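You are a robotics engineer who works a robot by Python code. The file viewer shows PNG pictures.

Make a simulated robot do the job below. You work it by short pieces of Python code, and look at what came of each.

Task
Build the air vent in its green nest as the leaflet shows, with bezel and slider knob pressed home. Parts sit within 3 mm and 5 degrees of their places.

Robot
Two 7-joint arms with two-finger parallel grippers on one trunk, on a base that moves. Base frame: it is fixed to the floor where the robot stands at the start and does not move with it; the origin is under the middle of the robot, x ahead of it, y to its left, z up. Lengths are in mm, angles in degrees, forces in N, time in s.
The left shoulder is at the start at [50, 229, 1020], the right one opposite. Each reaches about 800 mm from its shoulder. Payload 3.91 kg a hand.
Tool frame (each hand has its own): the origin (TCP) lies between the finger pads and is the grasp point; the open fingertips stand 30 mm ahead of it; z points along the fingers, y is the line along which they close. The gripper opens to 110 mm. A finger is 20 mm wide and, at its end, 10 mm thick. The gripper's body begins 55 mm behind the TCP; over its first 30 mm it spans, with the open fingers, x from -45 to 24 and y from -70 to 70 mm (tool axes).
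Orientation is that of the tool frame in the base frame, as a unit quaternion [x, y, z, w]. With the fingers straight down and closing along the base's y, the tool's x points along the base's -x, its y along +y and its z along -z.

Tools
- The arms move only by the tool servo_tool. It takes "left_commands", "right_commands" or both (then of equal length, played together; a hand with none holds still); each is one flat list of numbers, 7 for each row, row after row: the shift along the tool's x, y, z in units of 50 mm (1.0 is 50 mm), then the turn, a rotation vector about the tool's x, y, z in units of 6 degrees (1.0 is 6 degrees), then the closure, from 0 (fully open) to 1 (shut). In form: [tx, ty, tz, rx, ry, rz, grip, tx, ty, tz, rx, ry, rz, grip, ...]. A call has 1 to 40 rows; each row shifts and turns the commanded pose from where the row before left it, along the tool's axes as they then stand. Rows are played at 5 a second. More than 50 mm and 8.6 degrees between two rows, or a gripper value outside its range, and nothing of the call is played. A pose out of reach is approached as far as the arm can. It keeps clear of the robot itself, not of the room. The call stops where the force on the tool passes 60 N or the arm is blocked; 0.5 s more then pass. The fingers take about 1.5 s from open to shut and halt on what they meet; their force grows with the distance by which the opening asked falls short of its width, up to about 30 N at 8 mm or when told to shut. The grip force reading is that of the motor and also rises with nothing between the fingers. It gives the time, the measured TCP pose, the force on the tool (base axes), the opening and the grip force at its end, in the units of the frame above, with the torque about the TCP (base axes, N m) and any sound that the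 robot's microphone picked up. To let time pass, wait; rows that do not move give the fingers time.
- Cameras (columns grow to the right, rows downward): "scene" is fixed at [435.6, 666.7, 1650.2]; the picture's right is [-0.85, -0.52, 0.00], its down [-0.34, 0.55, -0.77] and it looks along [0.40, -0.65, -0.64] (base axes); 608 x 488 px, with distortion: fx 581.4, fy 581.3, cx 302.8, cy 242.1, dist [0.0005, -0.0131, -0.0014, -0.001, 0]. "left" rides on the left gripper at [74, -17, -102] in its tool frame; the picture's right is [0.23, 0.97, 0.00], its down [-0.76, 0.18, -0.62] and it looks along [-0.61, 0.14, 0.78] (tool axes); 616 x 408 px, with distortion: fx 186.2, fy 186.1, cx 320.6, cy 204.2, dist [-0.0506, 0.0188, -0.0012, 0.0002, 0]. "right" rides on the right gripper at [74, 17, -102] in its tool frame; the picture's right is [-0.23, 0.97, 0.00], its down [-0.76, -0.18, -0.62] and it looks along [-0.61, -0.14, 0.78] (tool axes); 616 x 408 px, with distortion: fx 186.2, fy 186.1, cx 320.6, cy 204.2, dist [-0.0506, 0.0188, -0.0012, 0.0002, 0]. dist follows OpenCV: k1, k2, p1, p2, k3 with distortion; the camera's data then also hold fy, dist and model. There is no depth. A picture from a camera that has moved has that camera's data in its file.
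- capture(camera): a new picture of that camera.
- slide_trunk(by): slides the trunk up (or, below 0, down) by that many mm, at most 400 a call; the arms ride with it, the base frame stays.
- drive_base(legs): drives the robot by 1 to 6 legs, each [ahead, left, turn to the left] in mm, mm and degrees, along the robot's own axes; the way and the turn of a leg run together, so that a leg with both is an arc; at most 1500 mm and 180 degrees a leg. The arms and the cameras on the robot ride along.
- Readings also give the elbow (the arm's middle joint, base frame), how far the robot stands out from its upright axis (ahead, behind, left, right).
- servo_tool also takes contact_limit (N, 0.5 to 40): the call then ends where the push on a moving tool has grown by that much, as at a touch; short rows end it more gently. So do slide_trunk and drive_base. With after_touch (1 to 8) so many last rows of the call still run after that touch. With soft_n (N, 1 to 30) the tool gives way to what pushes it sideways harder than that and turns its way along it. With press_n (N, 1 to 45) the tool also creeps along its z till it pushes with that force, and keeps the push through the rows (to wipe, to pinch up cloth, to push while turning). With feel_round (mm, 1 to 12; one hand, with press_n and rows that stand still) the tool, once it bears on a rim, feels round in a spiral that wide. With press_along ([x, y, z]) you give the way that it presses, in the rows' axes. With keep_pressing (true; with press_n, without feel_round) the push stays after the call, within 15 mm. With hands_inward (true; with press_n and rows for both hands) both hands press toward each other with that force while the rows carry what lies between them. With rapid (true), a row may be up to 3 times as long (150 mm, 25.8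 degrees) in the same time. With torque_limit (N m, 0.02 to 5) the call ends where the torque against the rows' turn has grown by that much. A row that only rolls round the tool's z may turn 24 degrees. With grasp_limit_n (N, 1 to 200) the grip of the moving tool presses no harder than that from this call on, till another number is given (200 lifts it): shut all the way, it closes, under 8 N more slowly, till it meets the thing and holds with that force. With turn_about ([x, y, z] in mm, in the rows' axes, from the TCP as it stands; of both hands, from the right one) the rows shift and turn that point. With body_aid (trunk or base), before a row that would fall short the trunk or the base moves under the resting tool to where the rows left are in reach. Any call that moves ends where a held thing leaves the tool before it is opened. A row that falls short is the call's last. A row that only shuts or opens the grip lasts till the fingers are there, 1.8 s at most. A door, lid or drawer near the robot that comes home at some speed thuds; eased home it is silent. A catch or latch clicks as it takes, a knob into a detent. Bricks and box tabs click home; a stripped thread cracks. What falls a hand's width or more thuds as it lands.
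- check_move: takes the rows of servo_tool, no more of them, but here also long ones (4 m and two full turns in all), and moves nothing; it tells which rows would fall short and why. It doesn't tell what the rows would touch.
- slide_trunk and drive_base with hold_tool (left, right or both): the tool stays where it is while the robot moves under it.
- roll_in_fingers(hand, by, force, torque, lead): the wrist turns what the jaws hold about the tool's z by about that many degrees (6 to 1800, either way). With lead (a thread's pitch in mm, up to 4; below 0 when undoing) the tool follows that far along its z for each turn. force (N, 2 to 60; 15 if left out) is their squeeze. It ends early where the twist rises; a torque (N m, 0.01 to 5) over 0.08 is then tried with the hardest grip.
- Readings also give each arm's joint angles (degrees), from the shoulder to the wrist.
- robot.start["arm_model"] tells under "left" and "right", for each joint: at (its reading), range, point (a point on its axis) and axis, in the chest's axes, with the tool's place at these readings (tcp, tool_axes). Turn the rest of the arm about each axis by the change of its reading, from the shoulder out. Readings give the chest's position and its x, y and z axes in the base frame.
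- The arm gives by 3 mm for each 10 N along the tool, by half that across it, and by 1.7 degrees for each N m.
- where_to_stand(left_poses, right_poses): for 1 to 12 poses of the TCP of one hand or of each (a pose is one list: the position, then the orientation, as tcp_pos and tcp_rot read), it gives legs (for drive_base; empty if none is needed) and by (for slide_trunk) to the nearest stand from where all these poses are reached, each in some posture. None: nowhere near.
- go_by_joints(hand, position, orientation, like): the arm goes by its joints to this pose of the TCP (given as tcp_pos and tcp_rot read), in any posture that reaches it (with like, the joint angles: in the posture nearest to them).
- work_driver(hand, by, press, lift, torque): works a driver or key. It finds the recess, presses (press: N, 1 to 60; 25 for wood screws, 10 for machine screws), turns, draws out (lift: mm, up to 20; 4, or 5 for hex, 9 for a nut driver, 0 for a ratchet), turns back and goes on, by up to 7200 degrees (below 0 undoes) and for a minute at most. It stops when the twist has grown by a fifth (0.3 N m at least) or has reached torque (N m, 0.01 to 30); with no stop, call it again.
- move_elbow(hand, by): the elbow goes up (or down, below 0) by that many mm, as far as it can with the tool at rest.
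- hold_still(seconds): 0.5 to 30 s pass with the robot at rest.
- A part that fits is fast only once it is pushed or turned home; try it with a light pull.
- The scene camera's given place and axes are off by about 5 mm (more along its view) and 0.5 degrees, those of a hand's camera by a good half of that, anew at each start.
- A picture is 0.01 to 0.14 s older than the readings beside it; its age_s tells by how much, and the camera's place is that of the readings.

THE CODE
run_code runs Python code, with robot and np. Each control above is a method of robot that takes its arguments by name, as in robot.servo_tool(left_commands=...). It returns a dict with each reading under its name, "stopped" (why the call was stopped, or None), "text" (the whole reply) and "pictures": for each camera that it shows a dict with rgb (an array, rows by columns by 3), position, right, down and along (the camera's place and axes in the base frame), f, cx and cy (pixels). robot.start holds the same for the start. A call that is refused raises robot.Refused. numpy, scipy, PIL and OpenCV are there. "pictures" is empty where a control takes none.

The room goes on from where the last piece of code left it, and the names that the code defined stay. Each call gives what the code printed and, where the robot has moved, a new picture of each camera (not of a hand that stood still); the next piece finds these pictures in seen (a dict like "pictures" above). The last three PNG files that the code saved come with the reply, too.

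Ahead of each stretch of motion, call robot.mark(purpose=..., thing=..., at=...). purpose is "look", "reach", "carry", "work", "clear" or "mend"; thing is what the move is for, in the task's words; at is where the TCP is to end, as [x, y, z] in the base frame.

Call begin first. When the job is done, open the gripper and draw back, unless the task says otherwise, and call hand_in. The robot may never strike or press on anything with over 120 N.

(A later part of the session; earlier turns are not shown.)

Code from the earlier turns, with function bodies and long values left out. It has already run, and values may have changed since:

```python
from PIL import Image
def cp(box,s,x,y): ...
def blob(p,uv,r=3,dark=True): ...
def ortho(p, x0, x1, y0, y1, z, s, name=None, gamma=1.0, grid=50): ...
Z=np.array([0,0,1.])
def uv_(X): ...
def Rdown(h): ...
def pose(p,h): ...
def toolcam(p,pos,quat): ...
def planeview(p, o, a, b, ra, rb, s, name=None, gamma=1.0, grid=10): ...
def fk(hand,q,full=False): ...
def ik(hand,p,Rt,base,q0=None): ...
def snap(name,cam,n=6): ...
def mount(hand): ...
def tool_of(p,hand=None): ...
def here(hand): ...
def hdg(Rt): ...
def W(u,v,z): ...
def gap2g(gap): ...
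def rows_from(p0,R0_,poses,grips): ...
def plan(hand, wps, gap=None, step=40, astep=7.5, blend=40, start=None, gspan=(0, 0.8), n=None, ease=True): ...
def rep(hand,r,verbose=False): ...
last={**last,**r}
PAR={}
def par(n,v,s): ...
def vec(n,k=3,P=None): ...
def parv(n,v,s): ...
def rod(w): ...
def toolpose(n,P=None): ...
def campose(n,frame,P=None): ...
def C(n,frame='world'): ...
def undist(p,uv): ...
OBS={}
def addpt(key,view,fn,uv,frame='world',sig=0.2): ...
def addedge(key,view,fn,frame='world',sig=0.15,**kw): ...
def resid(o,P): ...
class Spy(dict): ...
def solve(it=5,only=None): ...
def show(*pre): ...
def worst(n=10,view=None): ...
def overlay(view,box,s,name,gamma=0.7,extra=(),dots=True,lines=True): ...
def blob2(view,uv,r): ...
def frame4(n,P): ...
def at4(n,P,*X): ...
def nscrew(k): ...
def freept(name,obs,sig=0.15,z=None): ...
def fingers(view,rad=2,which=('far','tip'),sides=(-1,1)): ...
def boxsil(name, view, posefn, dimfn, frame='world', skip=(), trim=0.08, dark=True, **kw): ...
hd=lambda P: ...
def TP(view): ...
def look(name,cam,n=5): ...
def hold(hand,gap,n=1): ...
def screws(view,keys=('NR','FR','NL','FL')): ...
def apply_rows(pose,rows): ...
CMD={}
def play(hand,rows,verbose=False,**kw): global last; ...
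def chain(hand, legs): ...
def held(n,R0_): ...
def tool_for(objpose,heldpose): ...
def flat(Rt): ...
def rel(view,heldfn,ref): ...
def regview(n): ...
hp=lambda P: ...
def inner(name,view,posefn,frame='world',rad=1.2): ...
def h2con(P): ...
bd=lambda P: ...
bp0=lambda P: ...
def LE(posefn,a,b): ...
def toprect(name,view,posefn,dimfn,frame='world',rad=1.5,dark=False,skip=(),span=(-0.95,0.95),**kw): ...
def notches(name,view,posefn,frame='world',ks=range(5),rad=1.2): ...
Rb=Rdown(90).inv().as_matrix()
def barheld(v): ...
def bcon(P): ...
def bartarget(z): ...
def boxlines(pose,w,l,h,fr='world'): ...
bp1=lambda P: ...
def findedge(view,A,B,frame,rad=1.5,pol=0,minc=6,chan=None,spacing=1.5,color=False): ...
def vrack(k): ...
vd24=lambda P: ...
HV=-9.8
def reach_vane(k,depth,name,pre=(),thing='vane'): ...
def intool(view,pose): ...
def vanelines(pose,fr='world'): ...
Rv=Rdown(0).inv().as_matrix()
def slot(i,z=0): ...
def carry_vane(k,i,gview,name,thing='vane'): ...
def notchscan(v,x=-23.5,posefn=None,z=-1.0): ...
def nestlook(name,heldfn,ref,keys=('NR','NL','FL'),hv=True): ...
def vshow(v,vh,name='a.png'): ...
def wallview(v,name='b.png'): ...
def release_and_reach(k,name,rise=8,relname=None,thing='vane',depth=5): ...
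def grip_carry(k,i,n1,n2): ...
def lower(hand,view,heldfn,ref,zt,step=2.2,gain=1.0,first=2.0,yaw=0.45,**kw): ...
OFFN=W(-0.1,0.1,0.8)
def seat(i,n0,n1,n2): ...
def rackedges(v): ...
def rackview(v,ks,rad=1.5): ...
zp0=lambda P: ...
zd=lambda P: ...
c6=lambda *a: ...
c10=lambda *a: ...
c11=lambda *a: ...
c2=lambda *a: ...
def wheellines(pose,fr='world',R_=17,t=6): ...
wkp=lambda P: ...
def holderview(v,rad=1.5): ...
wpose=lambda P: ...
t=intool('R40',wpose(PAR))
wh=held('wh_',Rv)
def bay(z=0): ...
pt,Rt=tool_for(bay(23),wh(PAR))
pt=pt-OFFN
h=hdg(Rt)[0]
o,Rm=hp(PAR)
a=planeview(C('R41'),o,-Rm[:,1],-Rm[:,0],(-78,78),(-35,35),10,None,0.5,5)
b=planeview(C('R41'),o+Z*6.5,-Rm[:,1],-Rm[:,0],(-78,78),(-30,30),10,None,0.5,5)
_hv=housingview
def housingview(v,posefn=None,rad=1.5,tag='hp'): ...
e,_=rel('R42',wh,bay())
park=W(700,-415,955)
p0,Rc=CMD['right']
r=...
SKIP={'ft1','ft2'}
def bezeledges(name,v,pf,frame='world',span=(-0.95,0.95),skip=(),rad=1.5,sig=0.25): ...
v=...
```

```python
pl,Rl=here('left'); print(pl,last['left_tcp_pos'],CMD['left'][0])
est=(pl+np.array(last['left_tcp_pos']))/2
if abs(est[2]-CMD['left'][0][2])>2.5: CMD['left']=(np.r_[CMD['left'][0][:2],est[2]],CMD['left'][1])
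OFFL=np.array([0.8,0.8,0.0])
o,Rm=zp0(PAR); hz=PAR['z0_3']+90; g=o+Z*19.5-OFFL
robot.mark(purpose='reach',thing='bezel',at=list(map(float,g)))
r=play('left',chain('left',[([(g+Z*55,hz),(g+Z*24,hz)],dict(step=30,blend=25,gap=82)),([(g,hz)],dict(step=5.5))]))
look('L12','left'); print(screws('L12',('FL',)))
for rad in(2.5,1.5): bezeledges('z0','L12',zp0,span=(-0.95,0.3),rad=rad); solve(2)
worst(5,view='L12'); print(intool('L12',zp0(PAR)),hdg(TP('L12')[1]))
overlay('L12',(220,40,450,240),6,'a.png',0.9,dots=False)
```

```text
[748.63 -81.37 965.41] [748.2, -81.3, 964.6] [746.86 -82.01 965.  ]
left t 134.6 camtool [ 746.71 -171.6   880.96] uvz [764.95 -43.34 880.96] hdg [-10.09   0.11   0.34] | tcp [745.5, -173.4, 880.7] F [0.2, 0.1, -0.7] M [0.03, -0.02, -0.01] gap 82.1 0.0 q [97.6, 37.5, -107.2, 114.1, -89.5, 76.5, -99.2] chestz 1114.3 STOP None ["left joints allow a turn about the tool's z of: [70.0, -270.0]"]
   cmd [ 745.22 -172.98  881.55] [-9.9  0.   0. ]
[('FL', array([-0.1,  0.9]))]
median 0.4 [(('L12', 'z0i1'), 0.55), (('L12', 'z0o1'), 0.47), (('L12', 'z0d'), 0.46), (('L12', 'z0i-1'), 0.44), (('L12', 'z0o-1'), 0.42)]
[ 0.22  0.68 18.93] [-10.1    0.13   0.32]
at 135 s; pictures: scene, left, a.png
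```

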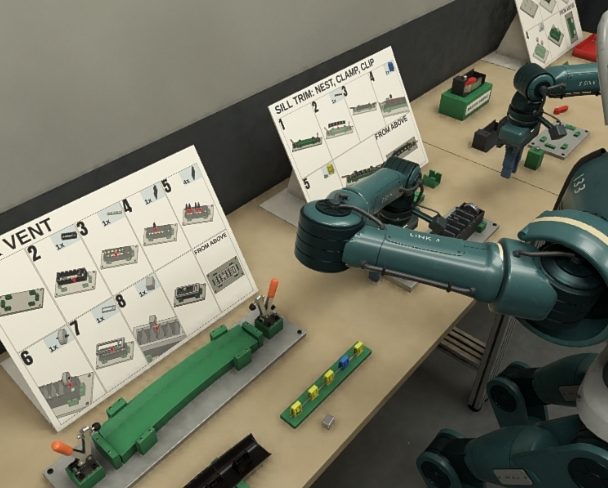

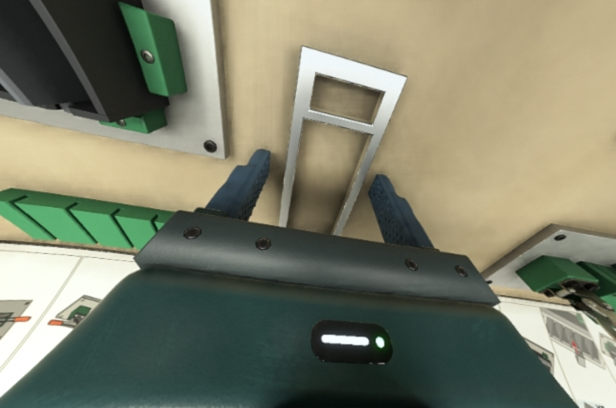

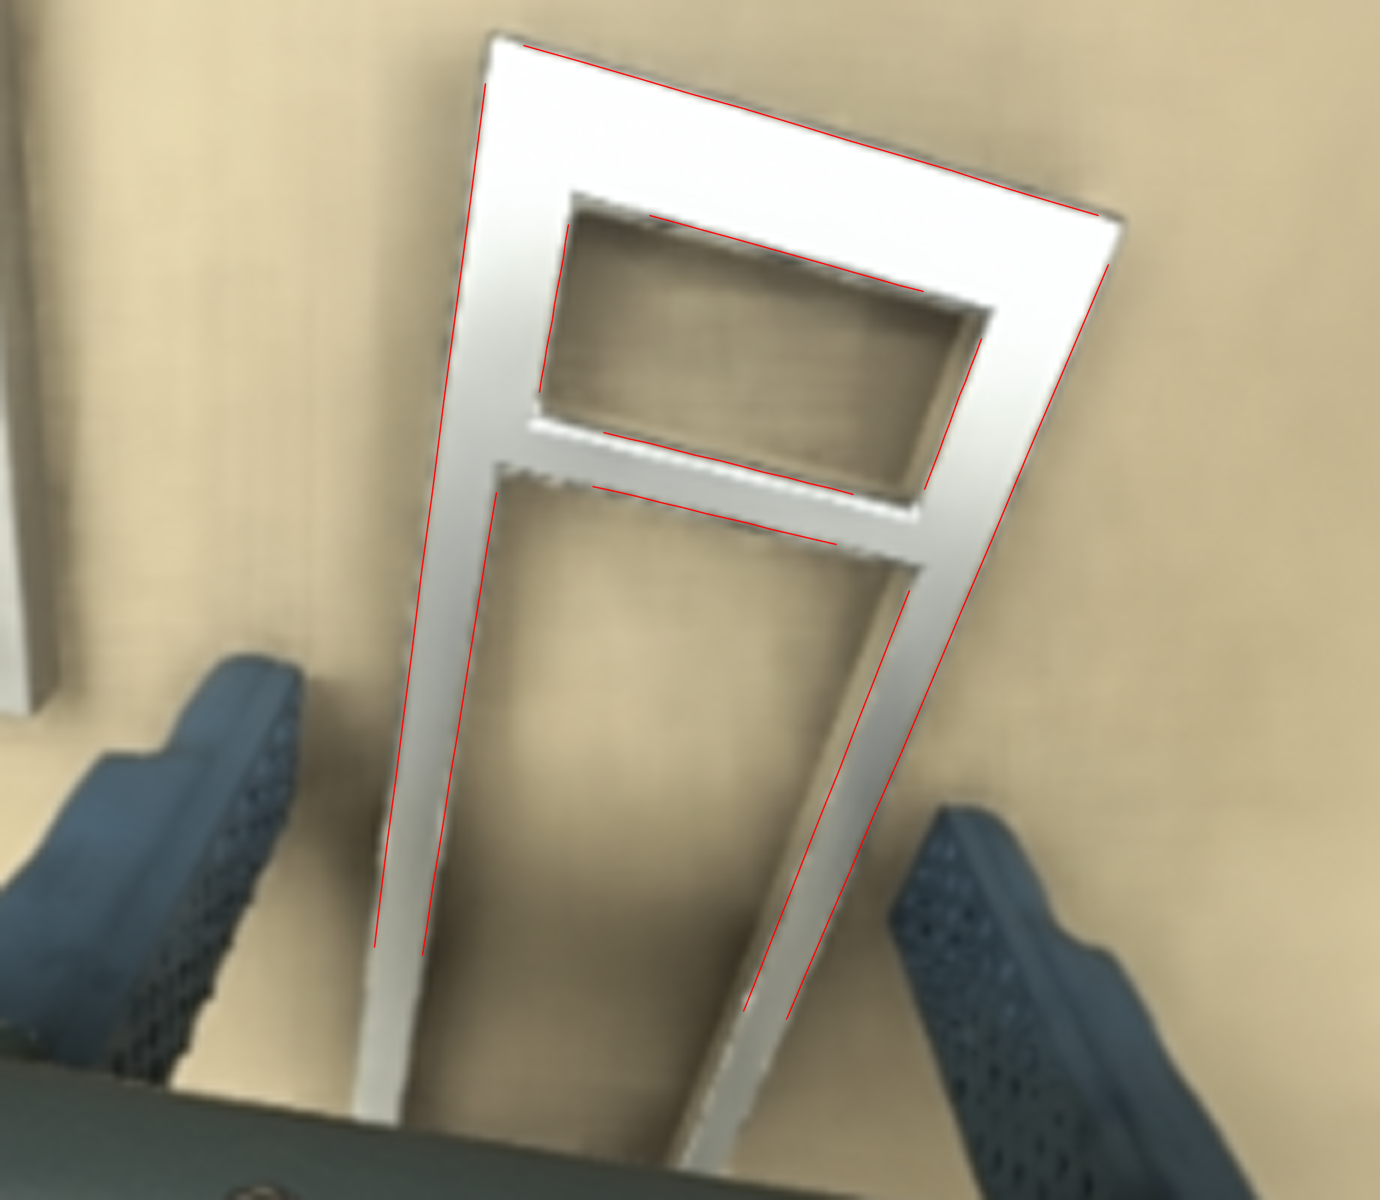

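```python
r=play('left',hold('left',0),grasp_limit_n=200)
look('L13','left'); screws('L13',('FL',))
assert 53<r['left_finger_gap']<59
parv('zh_t',[0.2,0,18.9],[0.6,0.3,0.6]); parv('zh_r',[0,0,0],[0.3,0.3,0.3]); zh=held('zh_',Rb)
for rad in(2,1.5): bezeledges('zh','L13',zh,'tool',span=(-0.95,-0.25),rad=rad); solve(2)
show('zh'); worst(4,view='L13')
def bez(z=0):
    oh,Rh_=hp(PAR); return oh-Rh_[:,0]*0.2+Z*z,Rh_
pt,Rt=tool_for(bez(33),zh(PAR)); h=hdg(Rt)[0]; print(pt,hdg(Rt)); pt=pt-OFFL
p0,Rc=CMD['left']
robot.mark(purpose='carry',thing='bezel',at=[float(pt[0]),float(pt[1]),float(pt[2]-26)])
rows=chain('left',[([(p0+Z*12,Rc)],dict(step=6,ease=False)),([(p0+Z*88,hz+14),(np.r_[pt[:2],972],h),(pt,h)],dict(step=32,blend=32))])
r=play('left',rows)
look('L14','left'); look('R45','right')
print(screws('L14'),screws('R45',('NR','FR'))); bezeledges('zh','L14',zh,'tool',span=(-0.95,-0.25)); solve(3); worst(5,view='L14'); show('zh')
print(rel('L14',zh,bez()),uv_(TP('L14')[0]-CMD['left'][0]))
overlay('L14',(220,20,460,240),6,'a.png',0.7,boxlines(hp(PAR),25,70,0),dots=False)
def worldpose(view,hf):
    t,Rt=toolpose(view); a,b=hf(PAR); return t+Rt@a,Rt@b
overlay('R45',(380,40,616,220),6,'b.png',0.6,boxlines(worldpose('L14',zh),28.7,73.6,13.3),dots=False)
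```

```text
left t 135.8 camtool [ 746.65 -171.7   881.  ] uvz [764.91 -43.44 881.  ] hdg [-10.08   0.09   0.35] | tcp [745.5, -173.4, 880.8] F [-0.3, 0.3, -0.6] M [-0.03, -0.01, 0.01] gap 57.2 29.7 q [97.6, 37.5, -107.2, 114.1, -89.6, 76.5, -99.1] chestz 1114.3 STOP None ["left joints allow a turn about the tool's z of: [70.0, -270.0]"]
   cmd [ 745.22 -172.98  881.55] [-9.9  0.   0. ]
zh_t0=0.25±0.15; zh_t1=0.20±0.10; zh_t2=18.93±0.34; zh_r0=0.06±0.28; zh_r1=-0.17±0.26; zh_r2=0.02±0.11
median 0.28 [(('L13', 'zhi1'), 0.64), (('L13', 'zhi-1'), 0.41), (('L13', 'zho-1'), 0.37), (('L13', 'zhd'), 0.32)]
[ 663.02 -331.83  949.98] [80.19  0.17  0.06]
left t 139.7 camtool [ 663.25 -332.99  950.39] uvz [ 709.87 -216.48  950.39] hdg [80.01 -0.28  0.08] | tcp [663.3, -332.2, 948.9] F [-0.1, -0.3, -0.1] M [0.0, 0.01, 0.01] gap 57.2 29.9 q [108.7, 6.0, -103.6, 101.5, -73.5, 75.8, 6.4] chestz 1113.9 STOP None ["left joints allow a turn about the tool's z of: [180.0, -210.0]"]
   cmd [ 662.22 -332.63  949.98] [80.19  0.    0.  ]
[('NR', array([-0.1,  0.5])), ('FR', array([-0. ,  0.6])), ('NL', array([ 1.6, -0.1]))] [('NR', array([-0.3, -0. ])), ('FR', array([-0.6, -0. ]))]
median 0.25 [(('L14', 'zho1'), 0.87), (('L14', 'nsNL'), 0.67), (('L14', 'zhb'), 0.59), (('L14', 'zhd'), 0.56), (('L14', 'zhi-1'), 0.55)]
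zh_t0=0.15±0.15; zh_t1=0.25±0.09; zh_t2=18.88±0.34; zh_r0=0.23±0.27; zh_r1=-0.21±0.25; zh_r2=0.02±0.09
(array([ 0.36, -0.91, 33.09]), array([ 0.5 , -0.14, -0.16])) [ 1.   -0.23 -0.01]
at 140 s; pictures: scene, left, a.png, b.png
```

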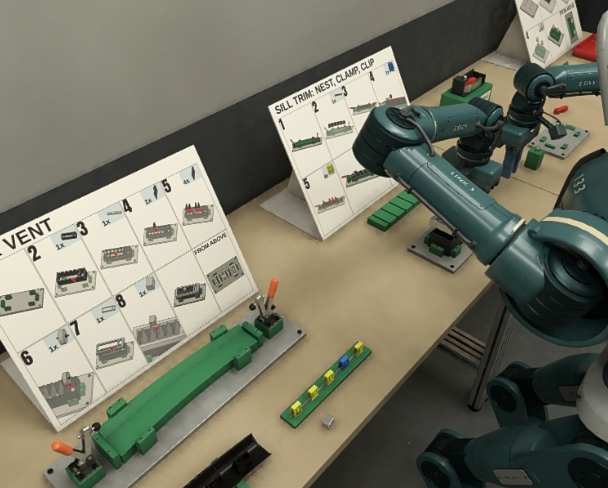

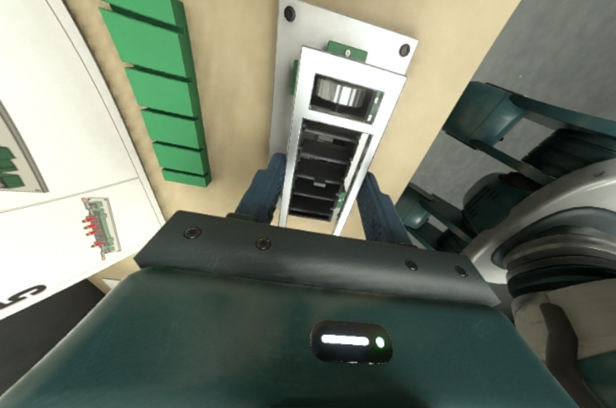

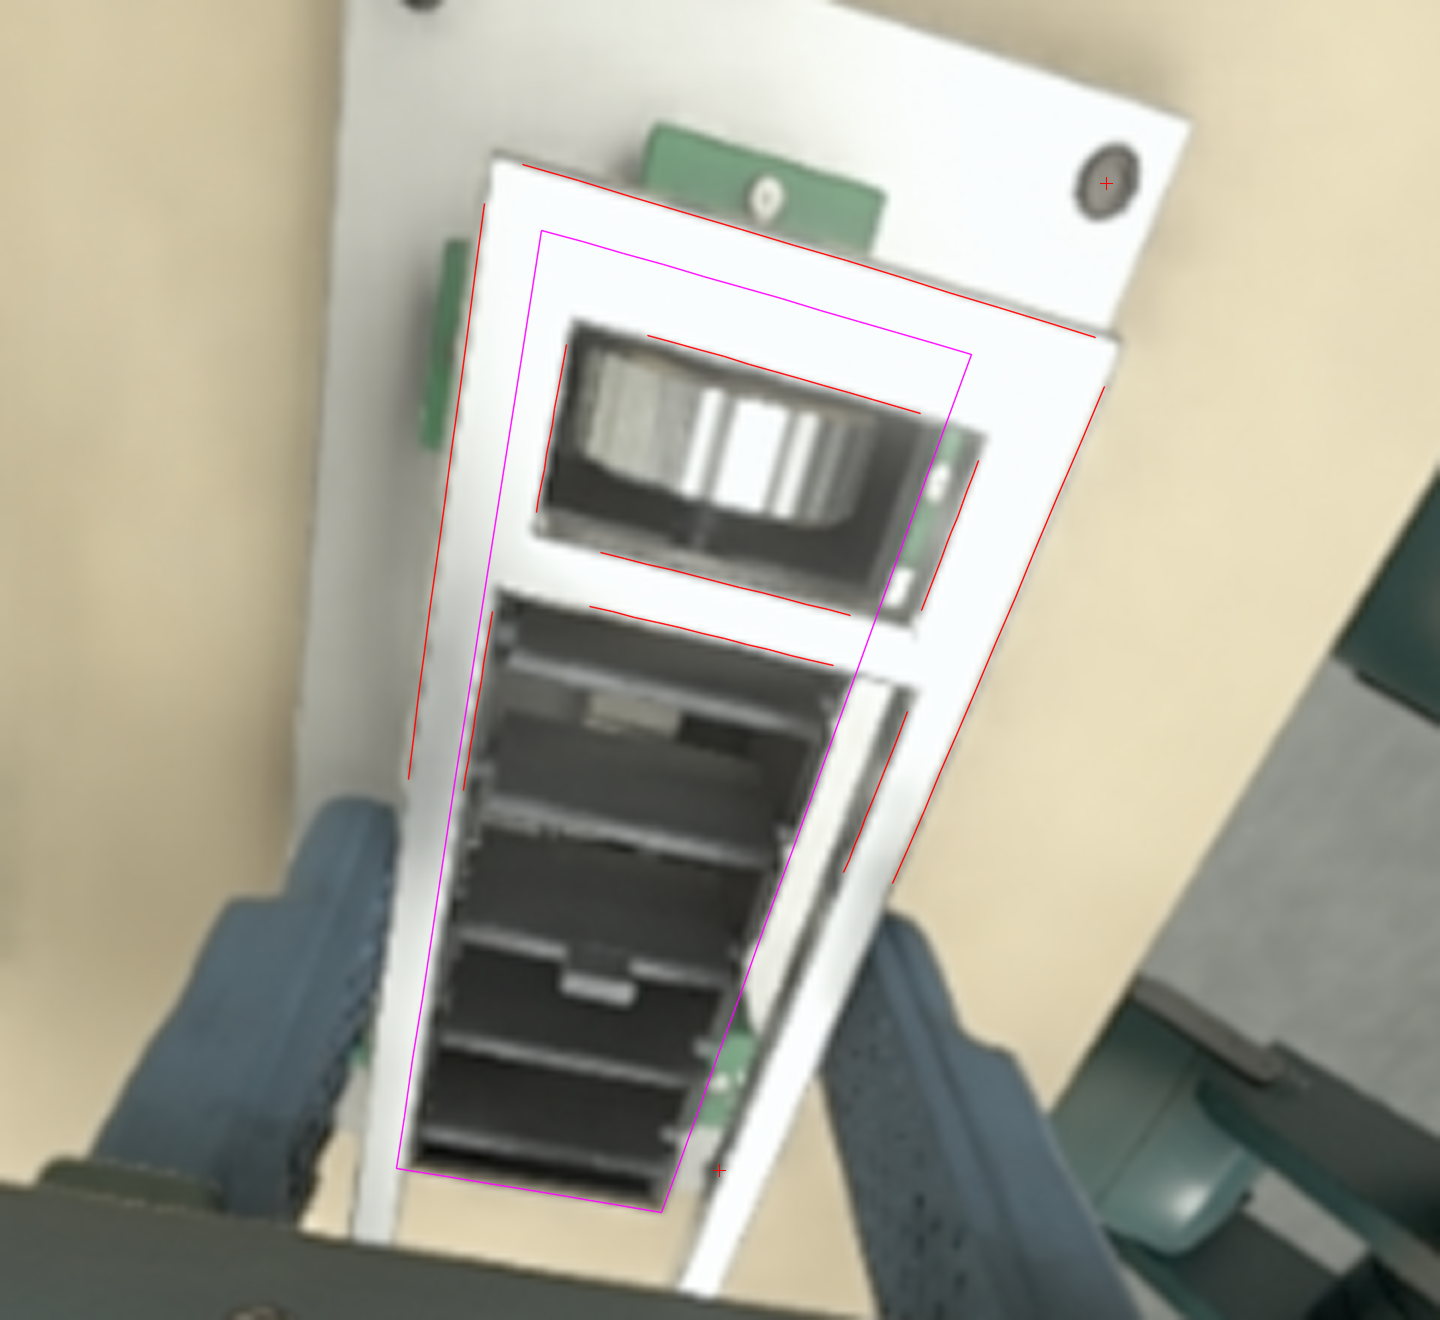

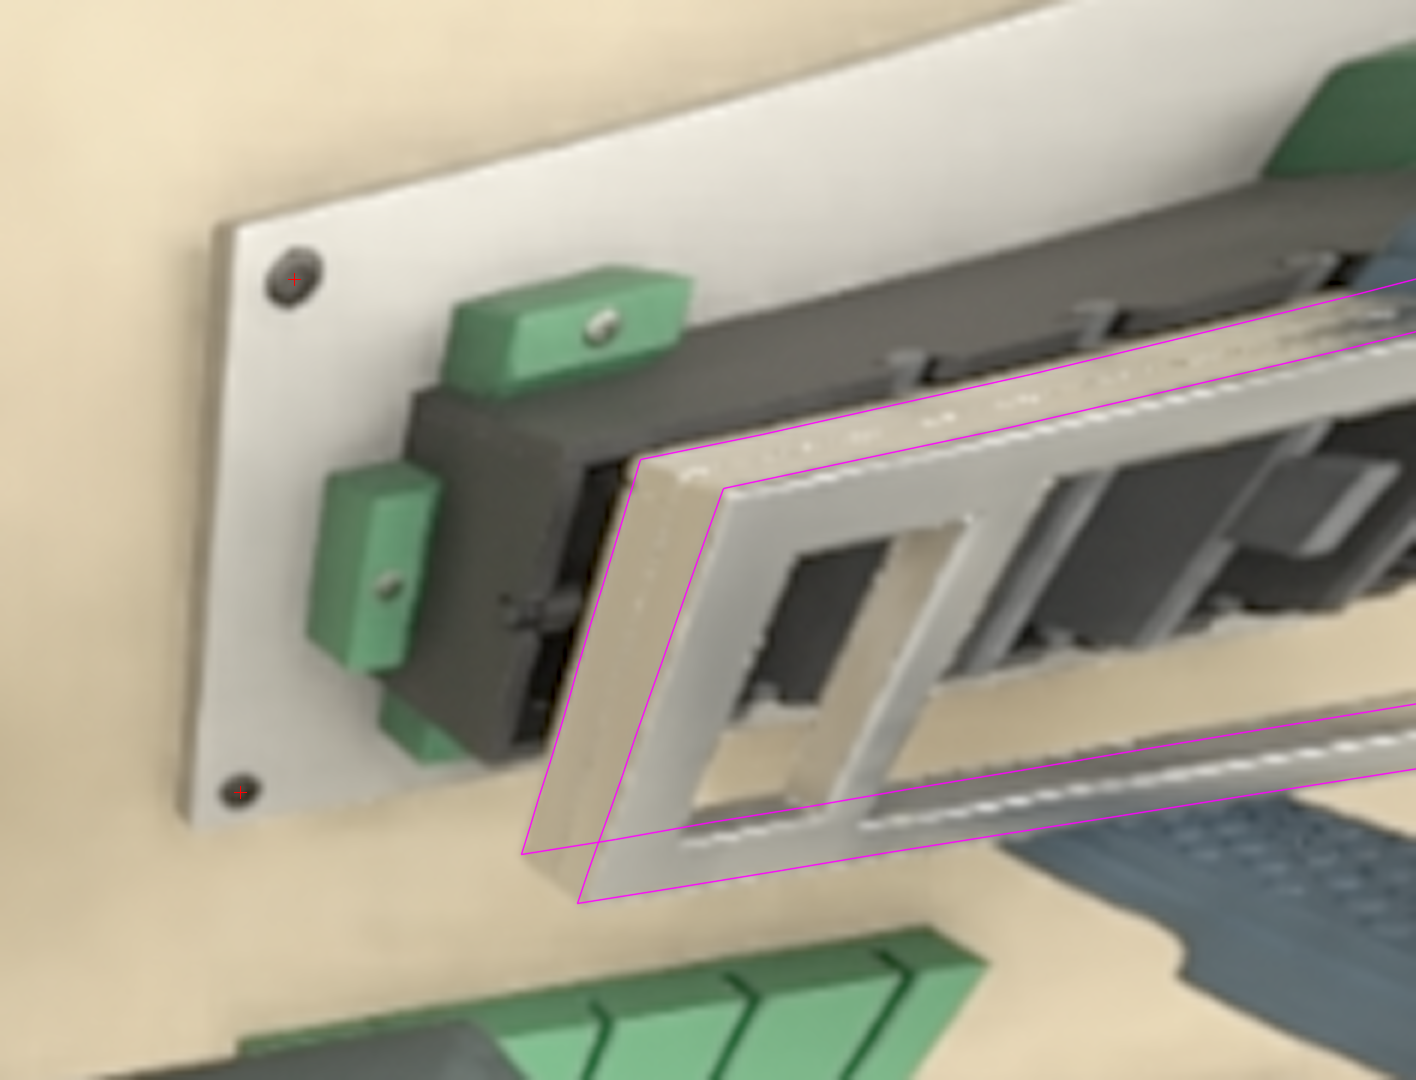

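```python
OBS.pop(('L14','nsNL'),None)
print([k for k in OBS if k[0] in('L14','R45')])
print(rel('L14',zh,bez()))
overlay('L14',(100,0,616,408),2,'a.png',dots=False)
overlay('R45',(380,0,616,220),4,'b.png',extra=boxlines(worldpose('L14',zh),28.7,73.6,13.3));
```

```text
[('L14', 'nsNR'), ('L14', 'nsFR'), ('R45', 'nsNR'), ('R45', 'nsFR'), ('L14', 'zho-1'), ('L14', 'zhi-1'), ('L14', 'zhs-1'), ('L14', 'zho1'), ('L14', 'zhi1'), ('L14', 'zhs1'), ('L14', 'zhn'), ('L14', 'zhb'), ('L14', 'zhc'), ('L14', 'zhd')]
(array([ 0.36, -0.91, 33.09]), array([ 0.5 , -0.14, -0.16]))
at 140 s; pictures: a.png, b.png
```

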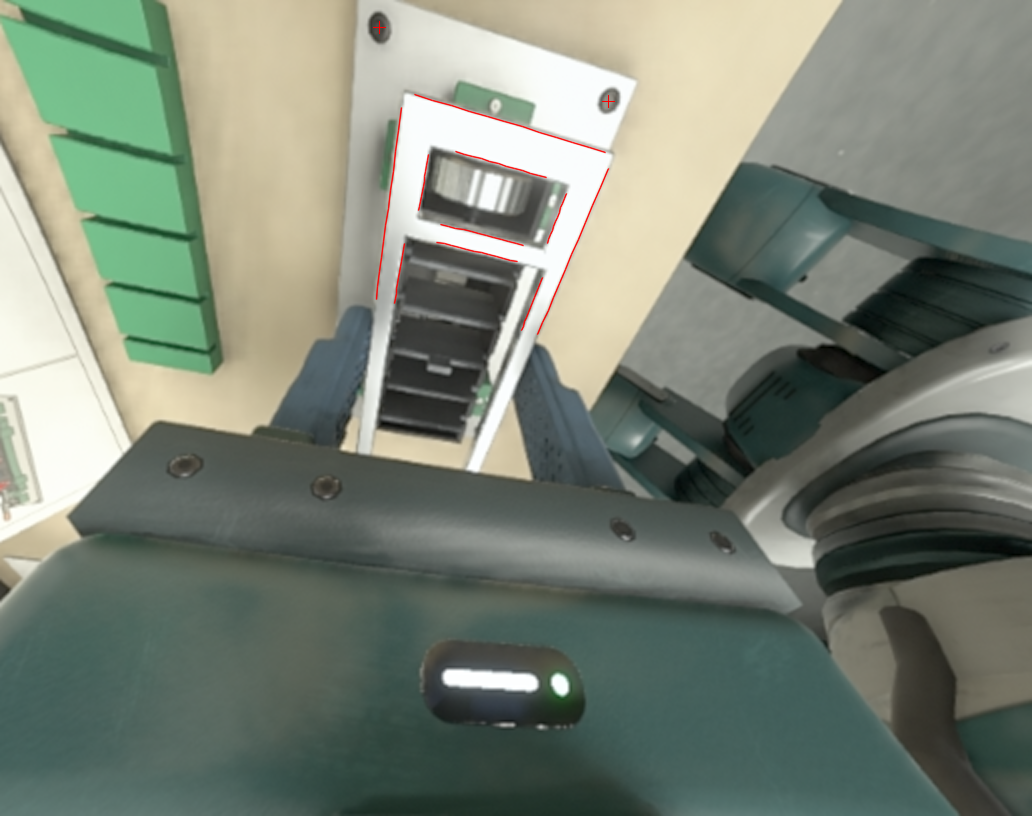

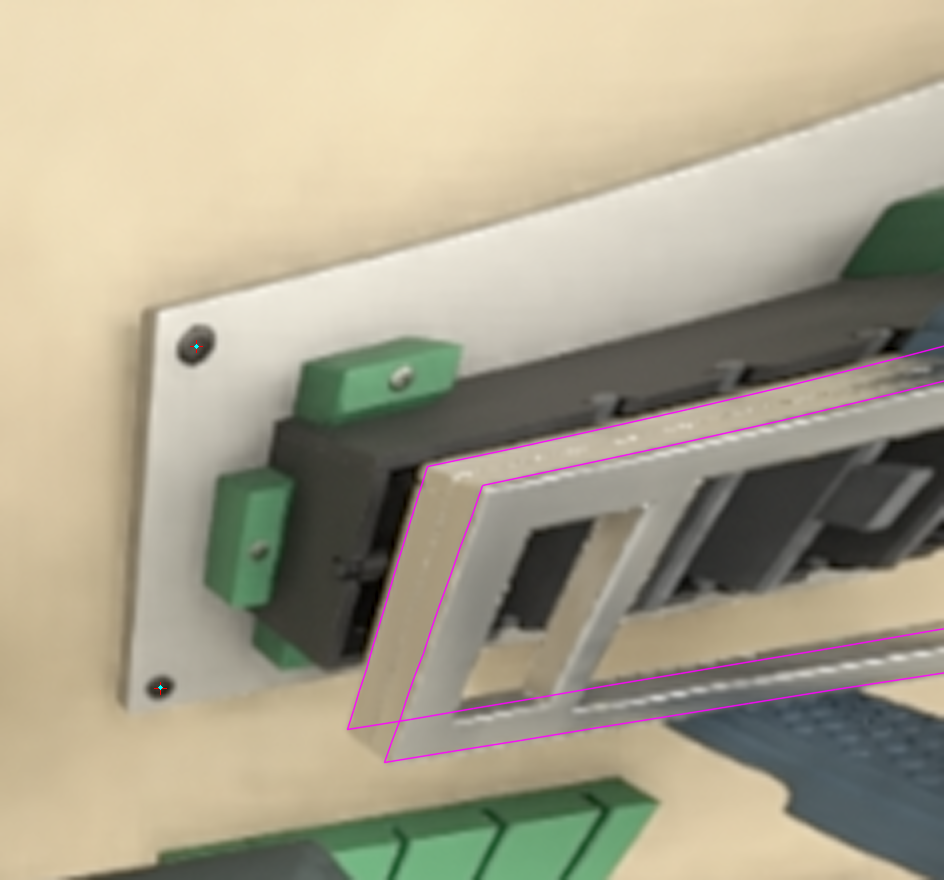

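```python
robot.mark(purpose="carry",thing="bezel",at=[662.1,-332.0,924.0])
r=lower('left','L14',zh,bez(),16.5,gain=0.7,step=2.8,contact_limit=2.5)
look('L15','left'); look('R46','right')
print(screws('L15',('NR','FR')),screws('R46',('NR','FR')))
bezeledges('zh','L15',zh,'tool',span=(-0.95,-0.2))
solve(5,only=('vt_L15','vr_L15','vt_R46','vr_R46','vt_L14','vr_L14','zh'))
print(rel('L15',zh,bez()))
overlay('L15',(200,0,480,260),4,'a.png',dots=True)
overlay('R46',(380,0,616,220),4,'b.png',extra=boxlines(worldpose('L15',zh),28.7,73.6,13.3)+boxlines(hp(PAR),25,70,40));
```

```text
left t 141.6 camtool [ 663.23 -332.61  933.85] uvz [ 709.79 -216.11  933.85] hdg [80.01 -0.32  0.1 ] | tcp [662.8, -332.8, 932.7] F [-0.5, 0.9, -0.2] M [-0.01, 0.02, 0.02] gap 57.2 29.7 q [107.8, 5.5, -105.9, 101.7, -74.7, 73.4, 6.7] chestz 1114.4 STOP None ["left joints allow a turn about the tool's z of: [180.0, -200.0]"]
   cmd [ 662.08 -331.97  933.39] [80.19  0.    0.  ]
[('NR', array([-0.6, -0.3]))] [('NR', array([-0.3, -0. ])), ('FR', array([-0.5, -0. ]))]
(array([ 0.58, -0.26, 16.44]), array([ 0.74, -0.22, -0.21]))
at 142 s; pictures: scene, left, a.png, b.png
```

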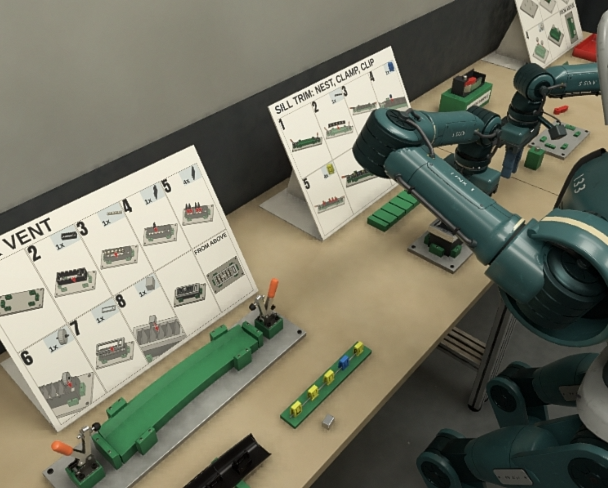

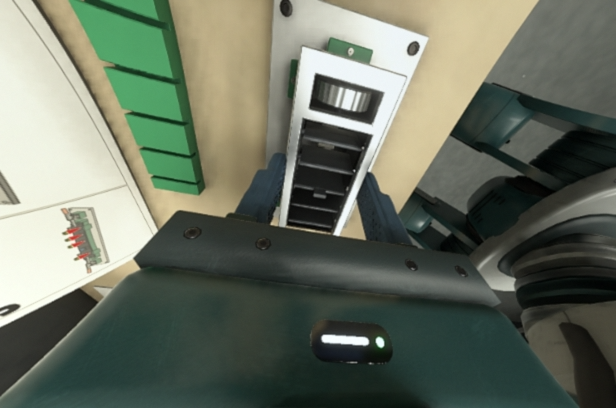

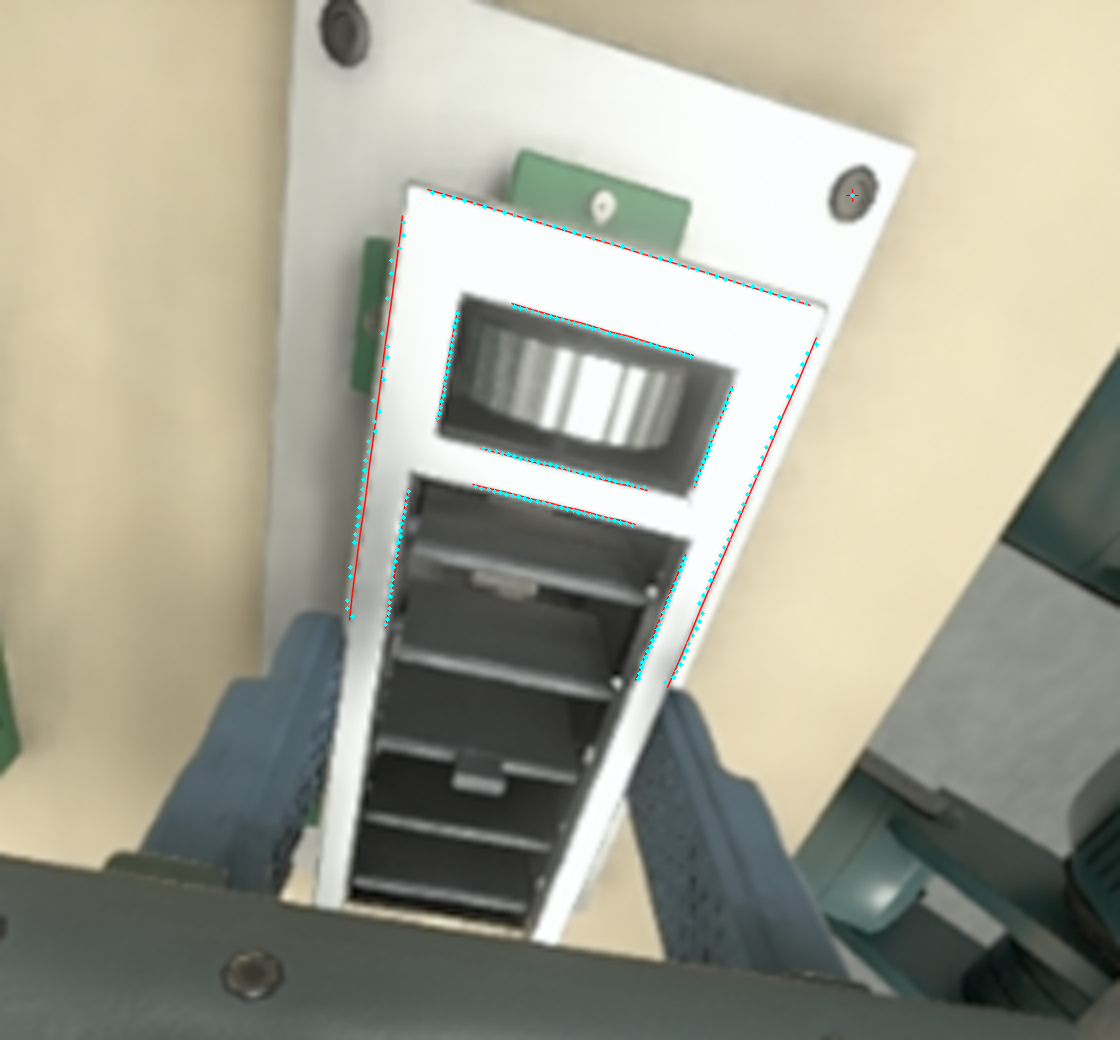

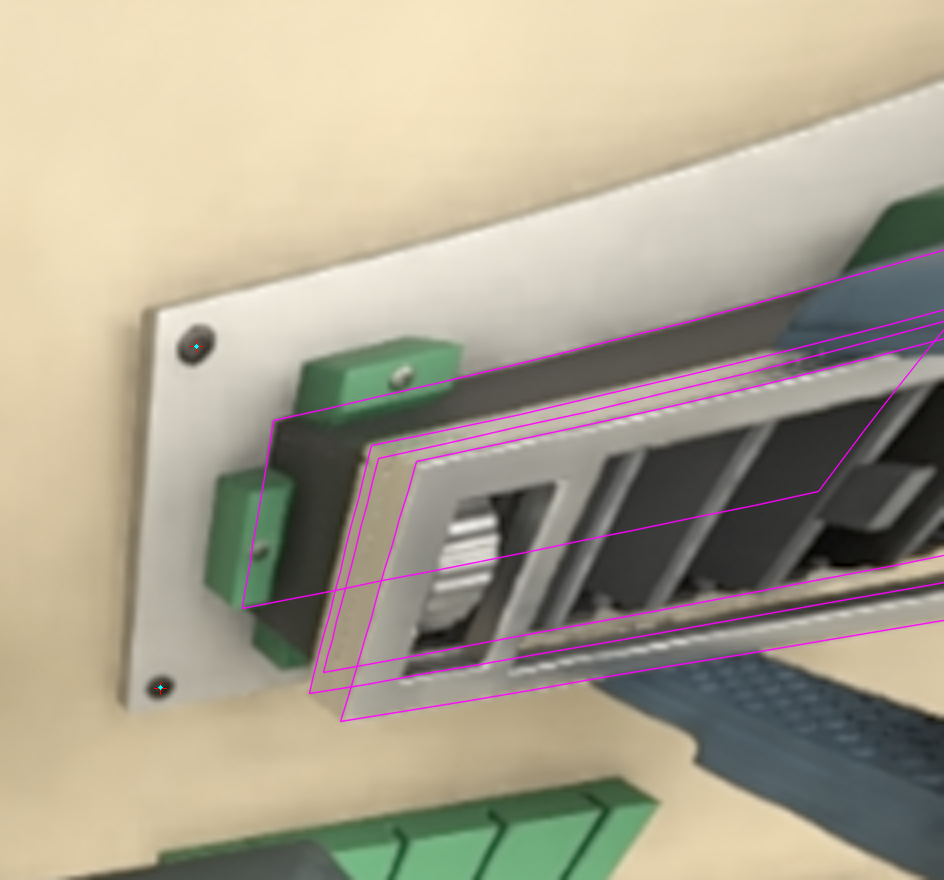

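```python
robot.mark(purpose="carry",thing="bezel",at=[661.6,-331.7,924.0])
r=lower('left','L15',zh,bez(),4.5,gain=0.9,step=1.5,first=1.0,contact_limit=4)
print(r['text'])
look('L16','left'); look('R47','right')
print(screws('L16',('NR','FR')),screws('R47',('NR','FR')))
bezeledges('zh','L16',zh,'tool',span=(-0.95,-0.2))
solve(5,only=('vt_L16','vr_L16','vt_R47','vr_R47'))
print(rel('L16',zh,bez()))
overlay('L16',(200,0,480,260),4,'a.png',dots=True)
overlay('R47',(380,0,616,220),4,'b.png',extra=boxlines(worldpose('L16',zh),28.7,73.6,13.3));
```

```text
left t 142.9 camtool [ 662.72 -330.78  931.72] uvz [ 708.98 -214.39  931.72] hdg [80.04 -0.24  0.07] | tcp [662.4, -333.1, 931.8] F [-0.3, -1.0, 0.3] M [-0.05, 0.04, 0.02] gap 57.2 29.6 q [107.7, 5.5, -105.9, 101.8, -74.9, 73.3, 6.8] chestz 1114.3 STOP stopped in row 4 (left hand): the force on the tool changed by as much as was asked; the commanded pose now lies on the row's line, as far along as the tool got ["left joints allow a turn about the tool's z of: [180.0, -200.0]", "stopped in row 4 (left hand): the force on the tool changed by as much as was asked; the commanded pose now lies on the row's line, as far along as the tool got"]
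   cmd [ 661.61 -331.65  921.44] [80.19  0.    0.  ]
time: 142.9
left_tcp_pos: [662.4, -333.1, 931.8]
left_tcp_rot: [-0.642, 0.767, 0.002, 0.0]
left_wrist_force: [-0.3, -1.0, 0.3]
left_moment: [-0.05, 0.04, 0.02]
left_finger_gap: 57.2
left_grip_force: 29.6
left_joint angles: [107.7, 5.5, -105.9, 101.8, -74.9, 73.3, 6.8]
left_elbow: [727.6, -48.9, 1204.6]
right_tcp_pos: [619.1, -527.0, 953.3]
right_tcp_rot: [0.085, 0.996, -0.001, -0.002]
right_wrist_force: [0.9, -0.2, -0.1]
right_moment: [-0.01, -0.02, 0.01]
right_finger_gap: 20.3
right_grip_force: 0.0
right_joint angles: [98.0, 63.9, -93.3, 124.2, -84.8, 91.3, -125.4]
right_elbow: [392.4, -723.3, 1135.0]
left joints allow a turn about the tool's z of: [180.0, -200.0]
trunk travel left (down, up): [-335.0, 168.0]
robot x, y, heading: [330.2, -188.9, -15.7]
stands out: [416.0, 295.0, 297.0, 560.0]
chest position: [329.0, -191.1, 1114.3]
chest axes: [[0.9644, -0.2643, 0.0001], [0.2643, 0.9644, 0.0], [-0.0001, 0.0001, 1.0]]
stopped in row 4 (left hand): the force on the tool changed by as much as was asked; the commanded pose now lies on the row's line, as far along as the tool got
[('NR', array([-0. ,  0.7]))] [('NR', array([-0.2, -0.1])), ('FR', array([-0.5, -0. ]))]
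(array([-0.3 , -0.59, 15.15]), array([ 0.59, -0.23, -0.19]))
at 143 s; pictures: scene, a.png, b.png
```

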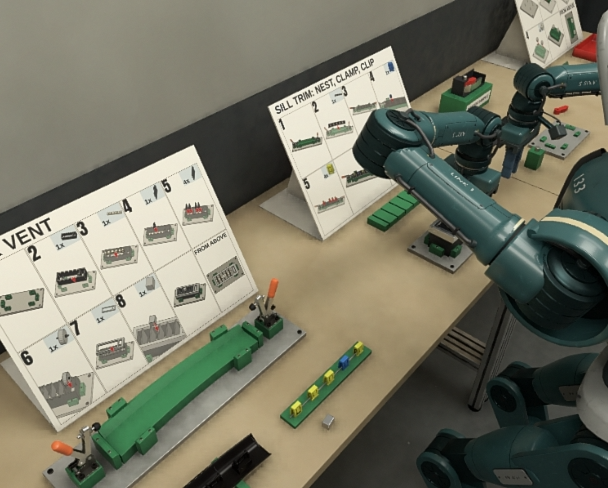

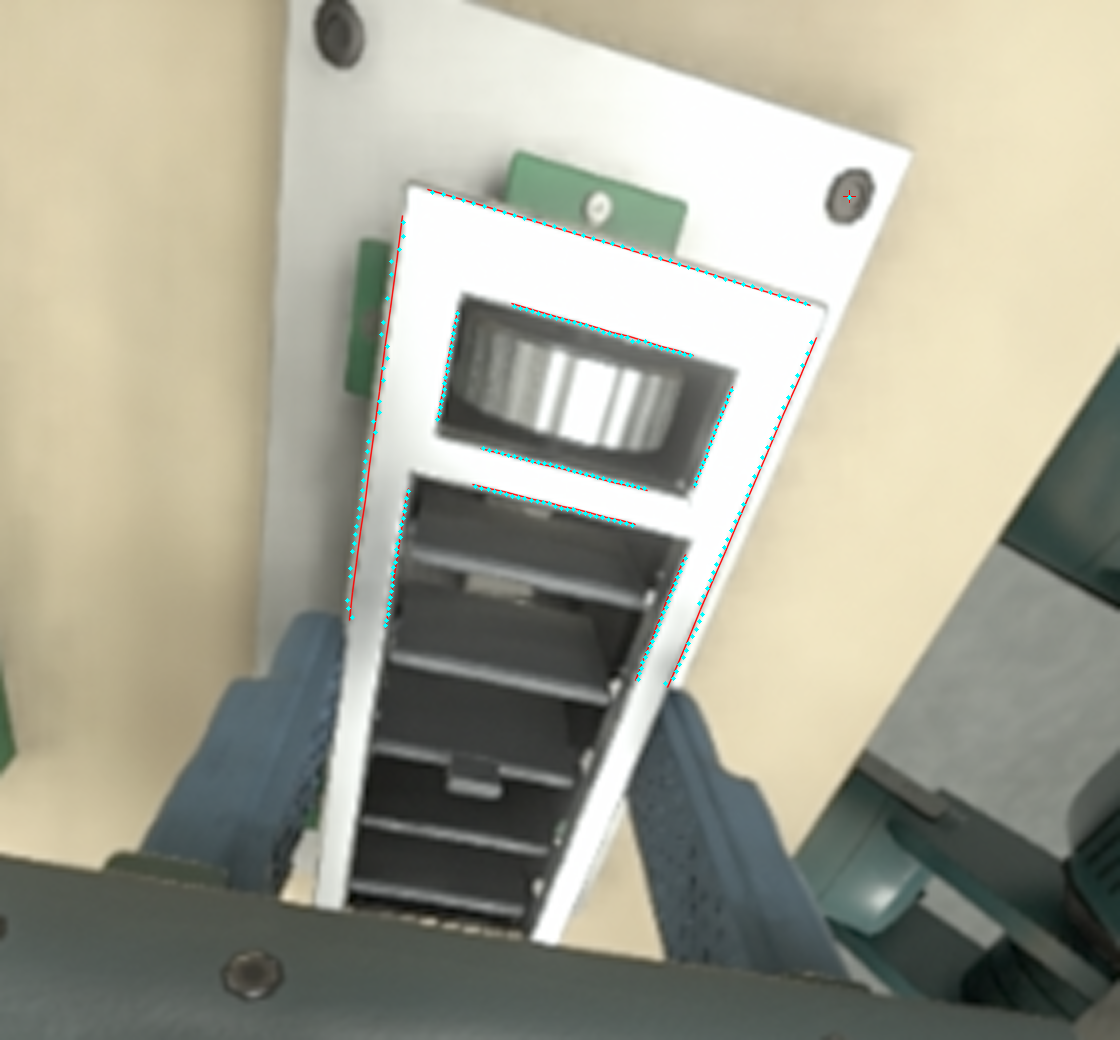

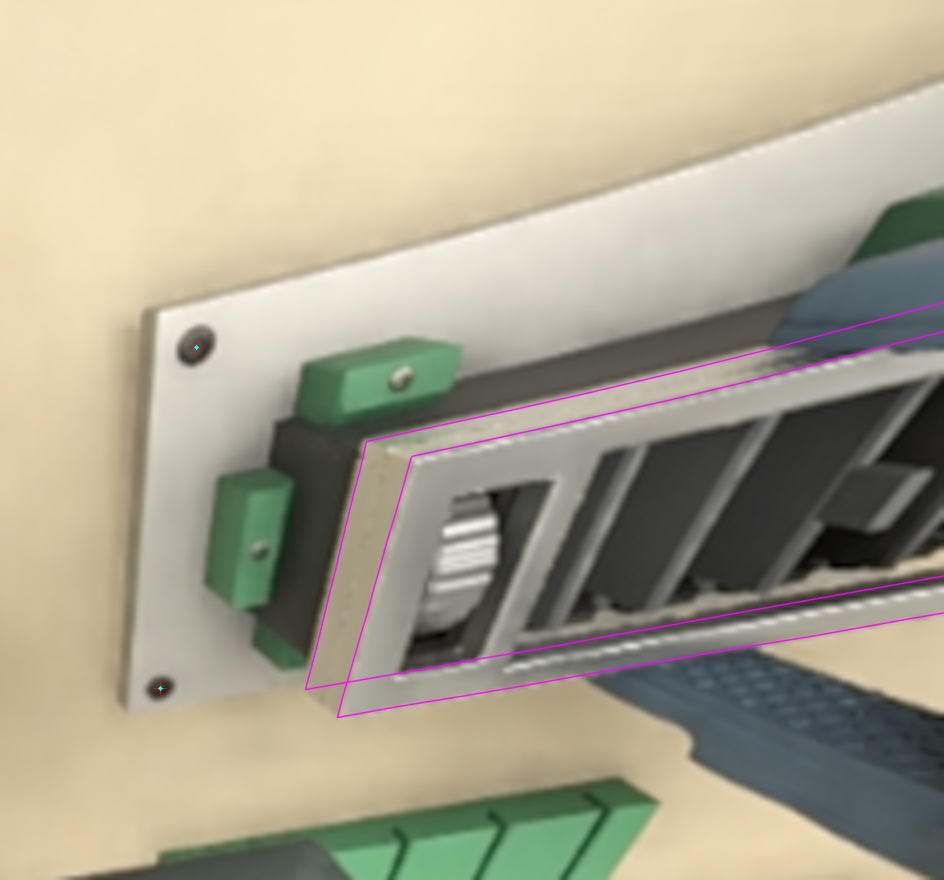

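```python
print(CMD['left'])
show('z')
overlay('R45',(440,90,530,180),10,'a.png',gamma=0.55,extra=boxlines(hp(PAR),25,70,0),lines=False)
overlay('R47',(440,90,530,190),10,'b.png',gamma=0.55,lines=False)
overlay('L16',(270,40,420,240),6,'c.png',gamma=0.5,extra=boxlines(hp(PAR),25,70,0)+boxlines(hp(PAR),22,67,0),lines=False);
```

```text
(array([ 661.61, -331.65,  931.46]), Rotation.from_matrix(array([[-0.17, -0.99,  0.  ],
                            [-0.99,  0.17,  0.  ],
                            [-0.  ,  0.  , -1.  ]])))
z0_0=745.99±0.16; z0_1=-172.17±0.14; z0_2=862.13±0.31; z0_3=-99.91±0.05; z_w=28.59±0.04; z_l=73.50±0.07; z_wi=22.44±0.04; z_a=67.36±0.10; z_b=-40.73±0.08; z_c=-45.88±0.07; z_d=-64.31±0.08; z_ws=19.86±0.04; zh_t0=0.13±0.02; zh_t1=0.26±0.06; zh_t2=18.63±0.21; zh_r0=0.34±0.26; zh_r1=-0.40±0.23; zh_r2=0.00±0.07
at 143 s; pictures: a.png, b.png, c.png
```

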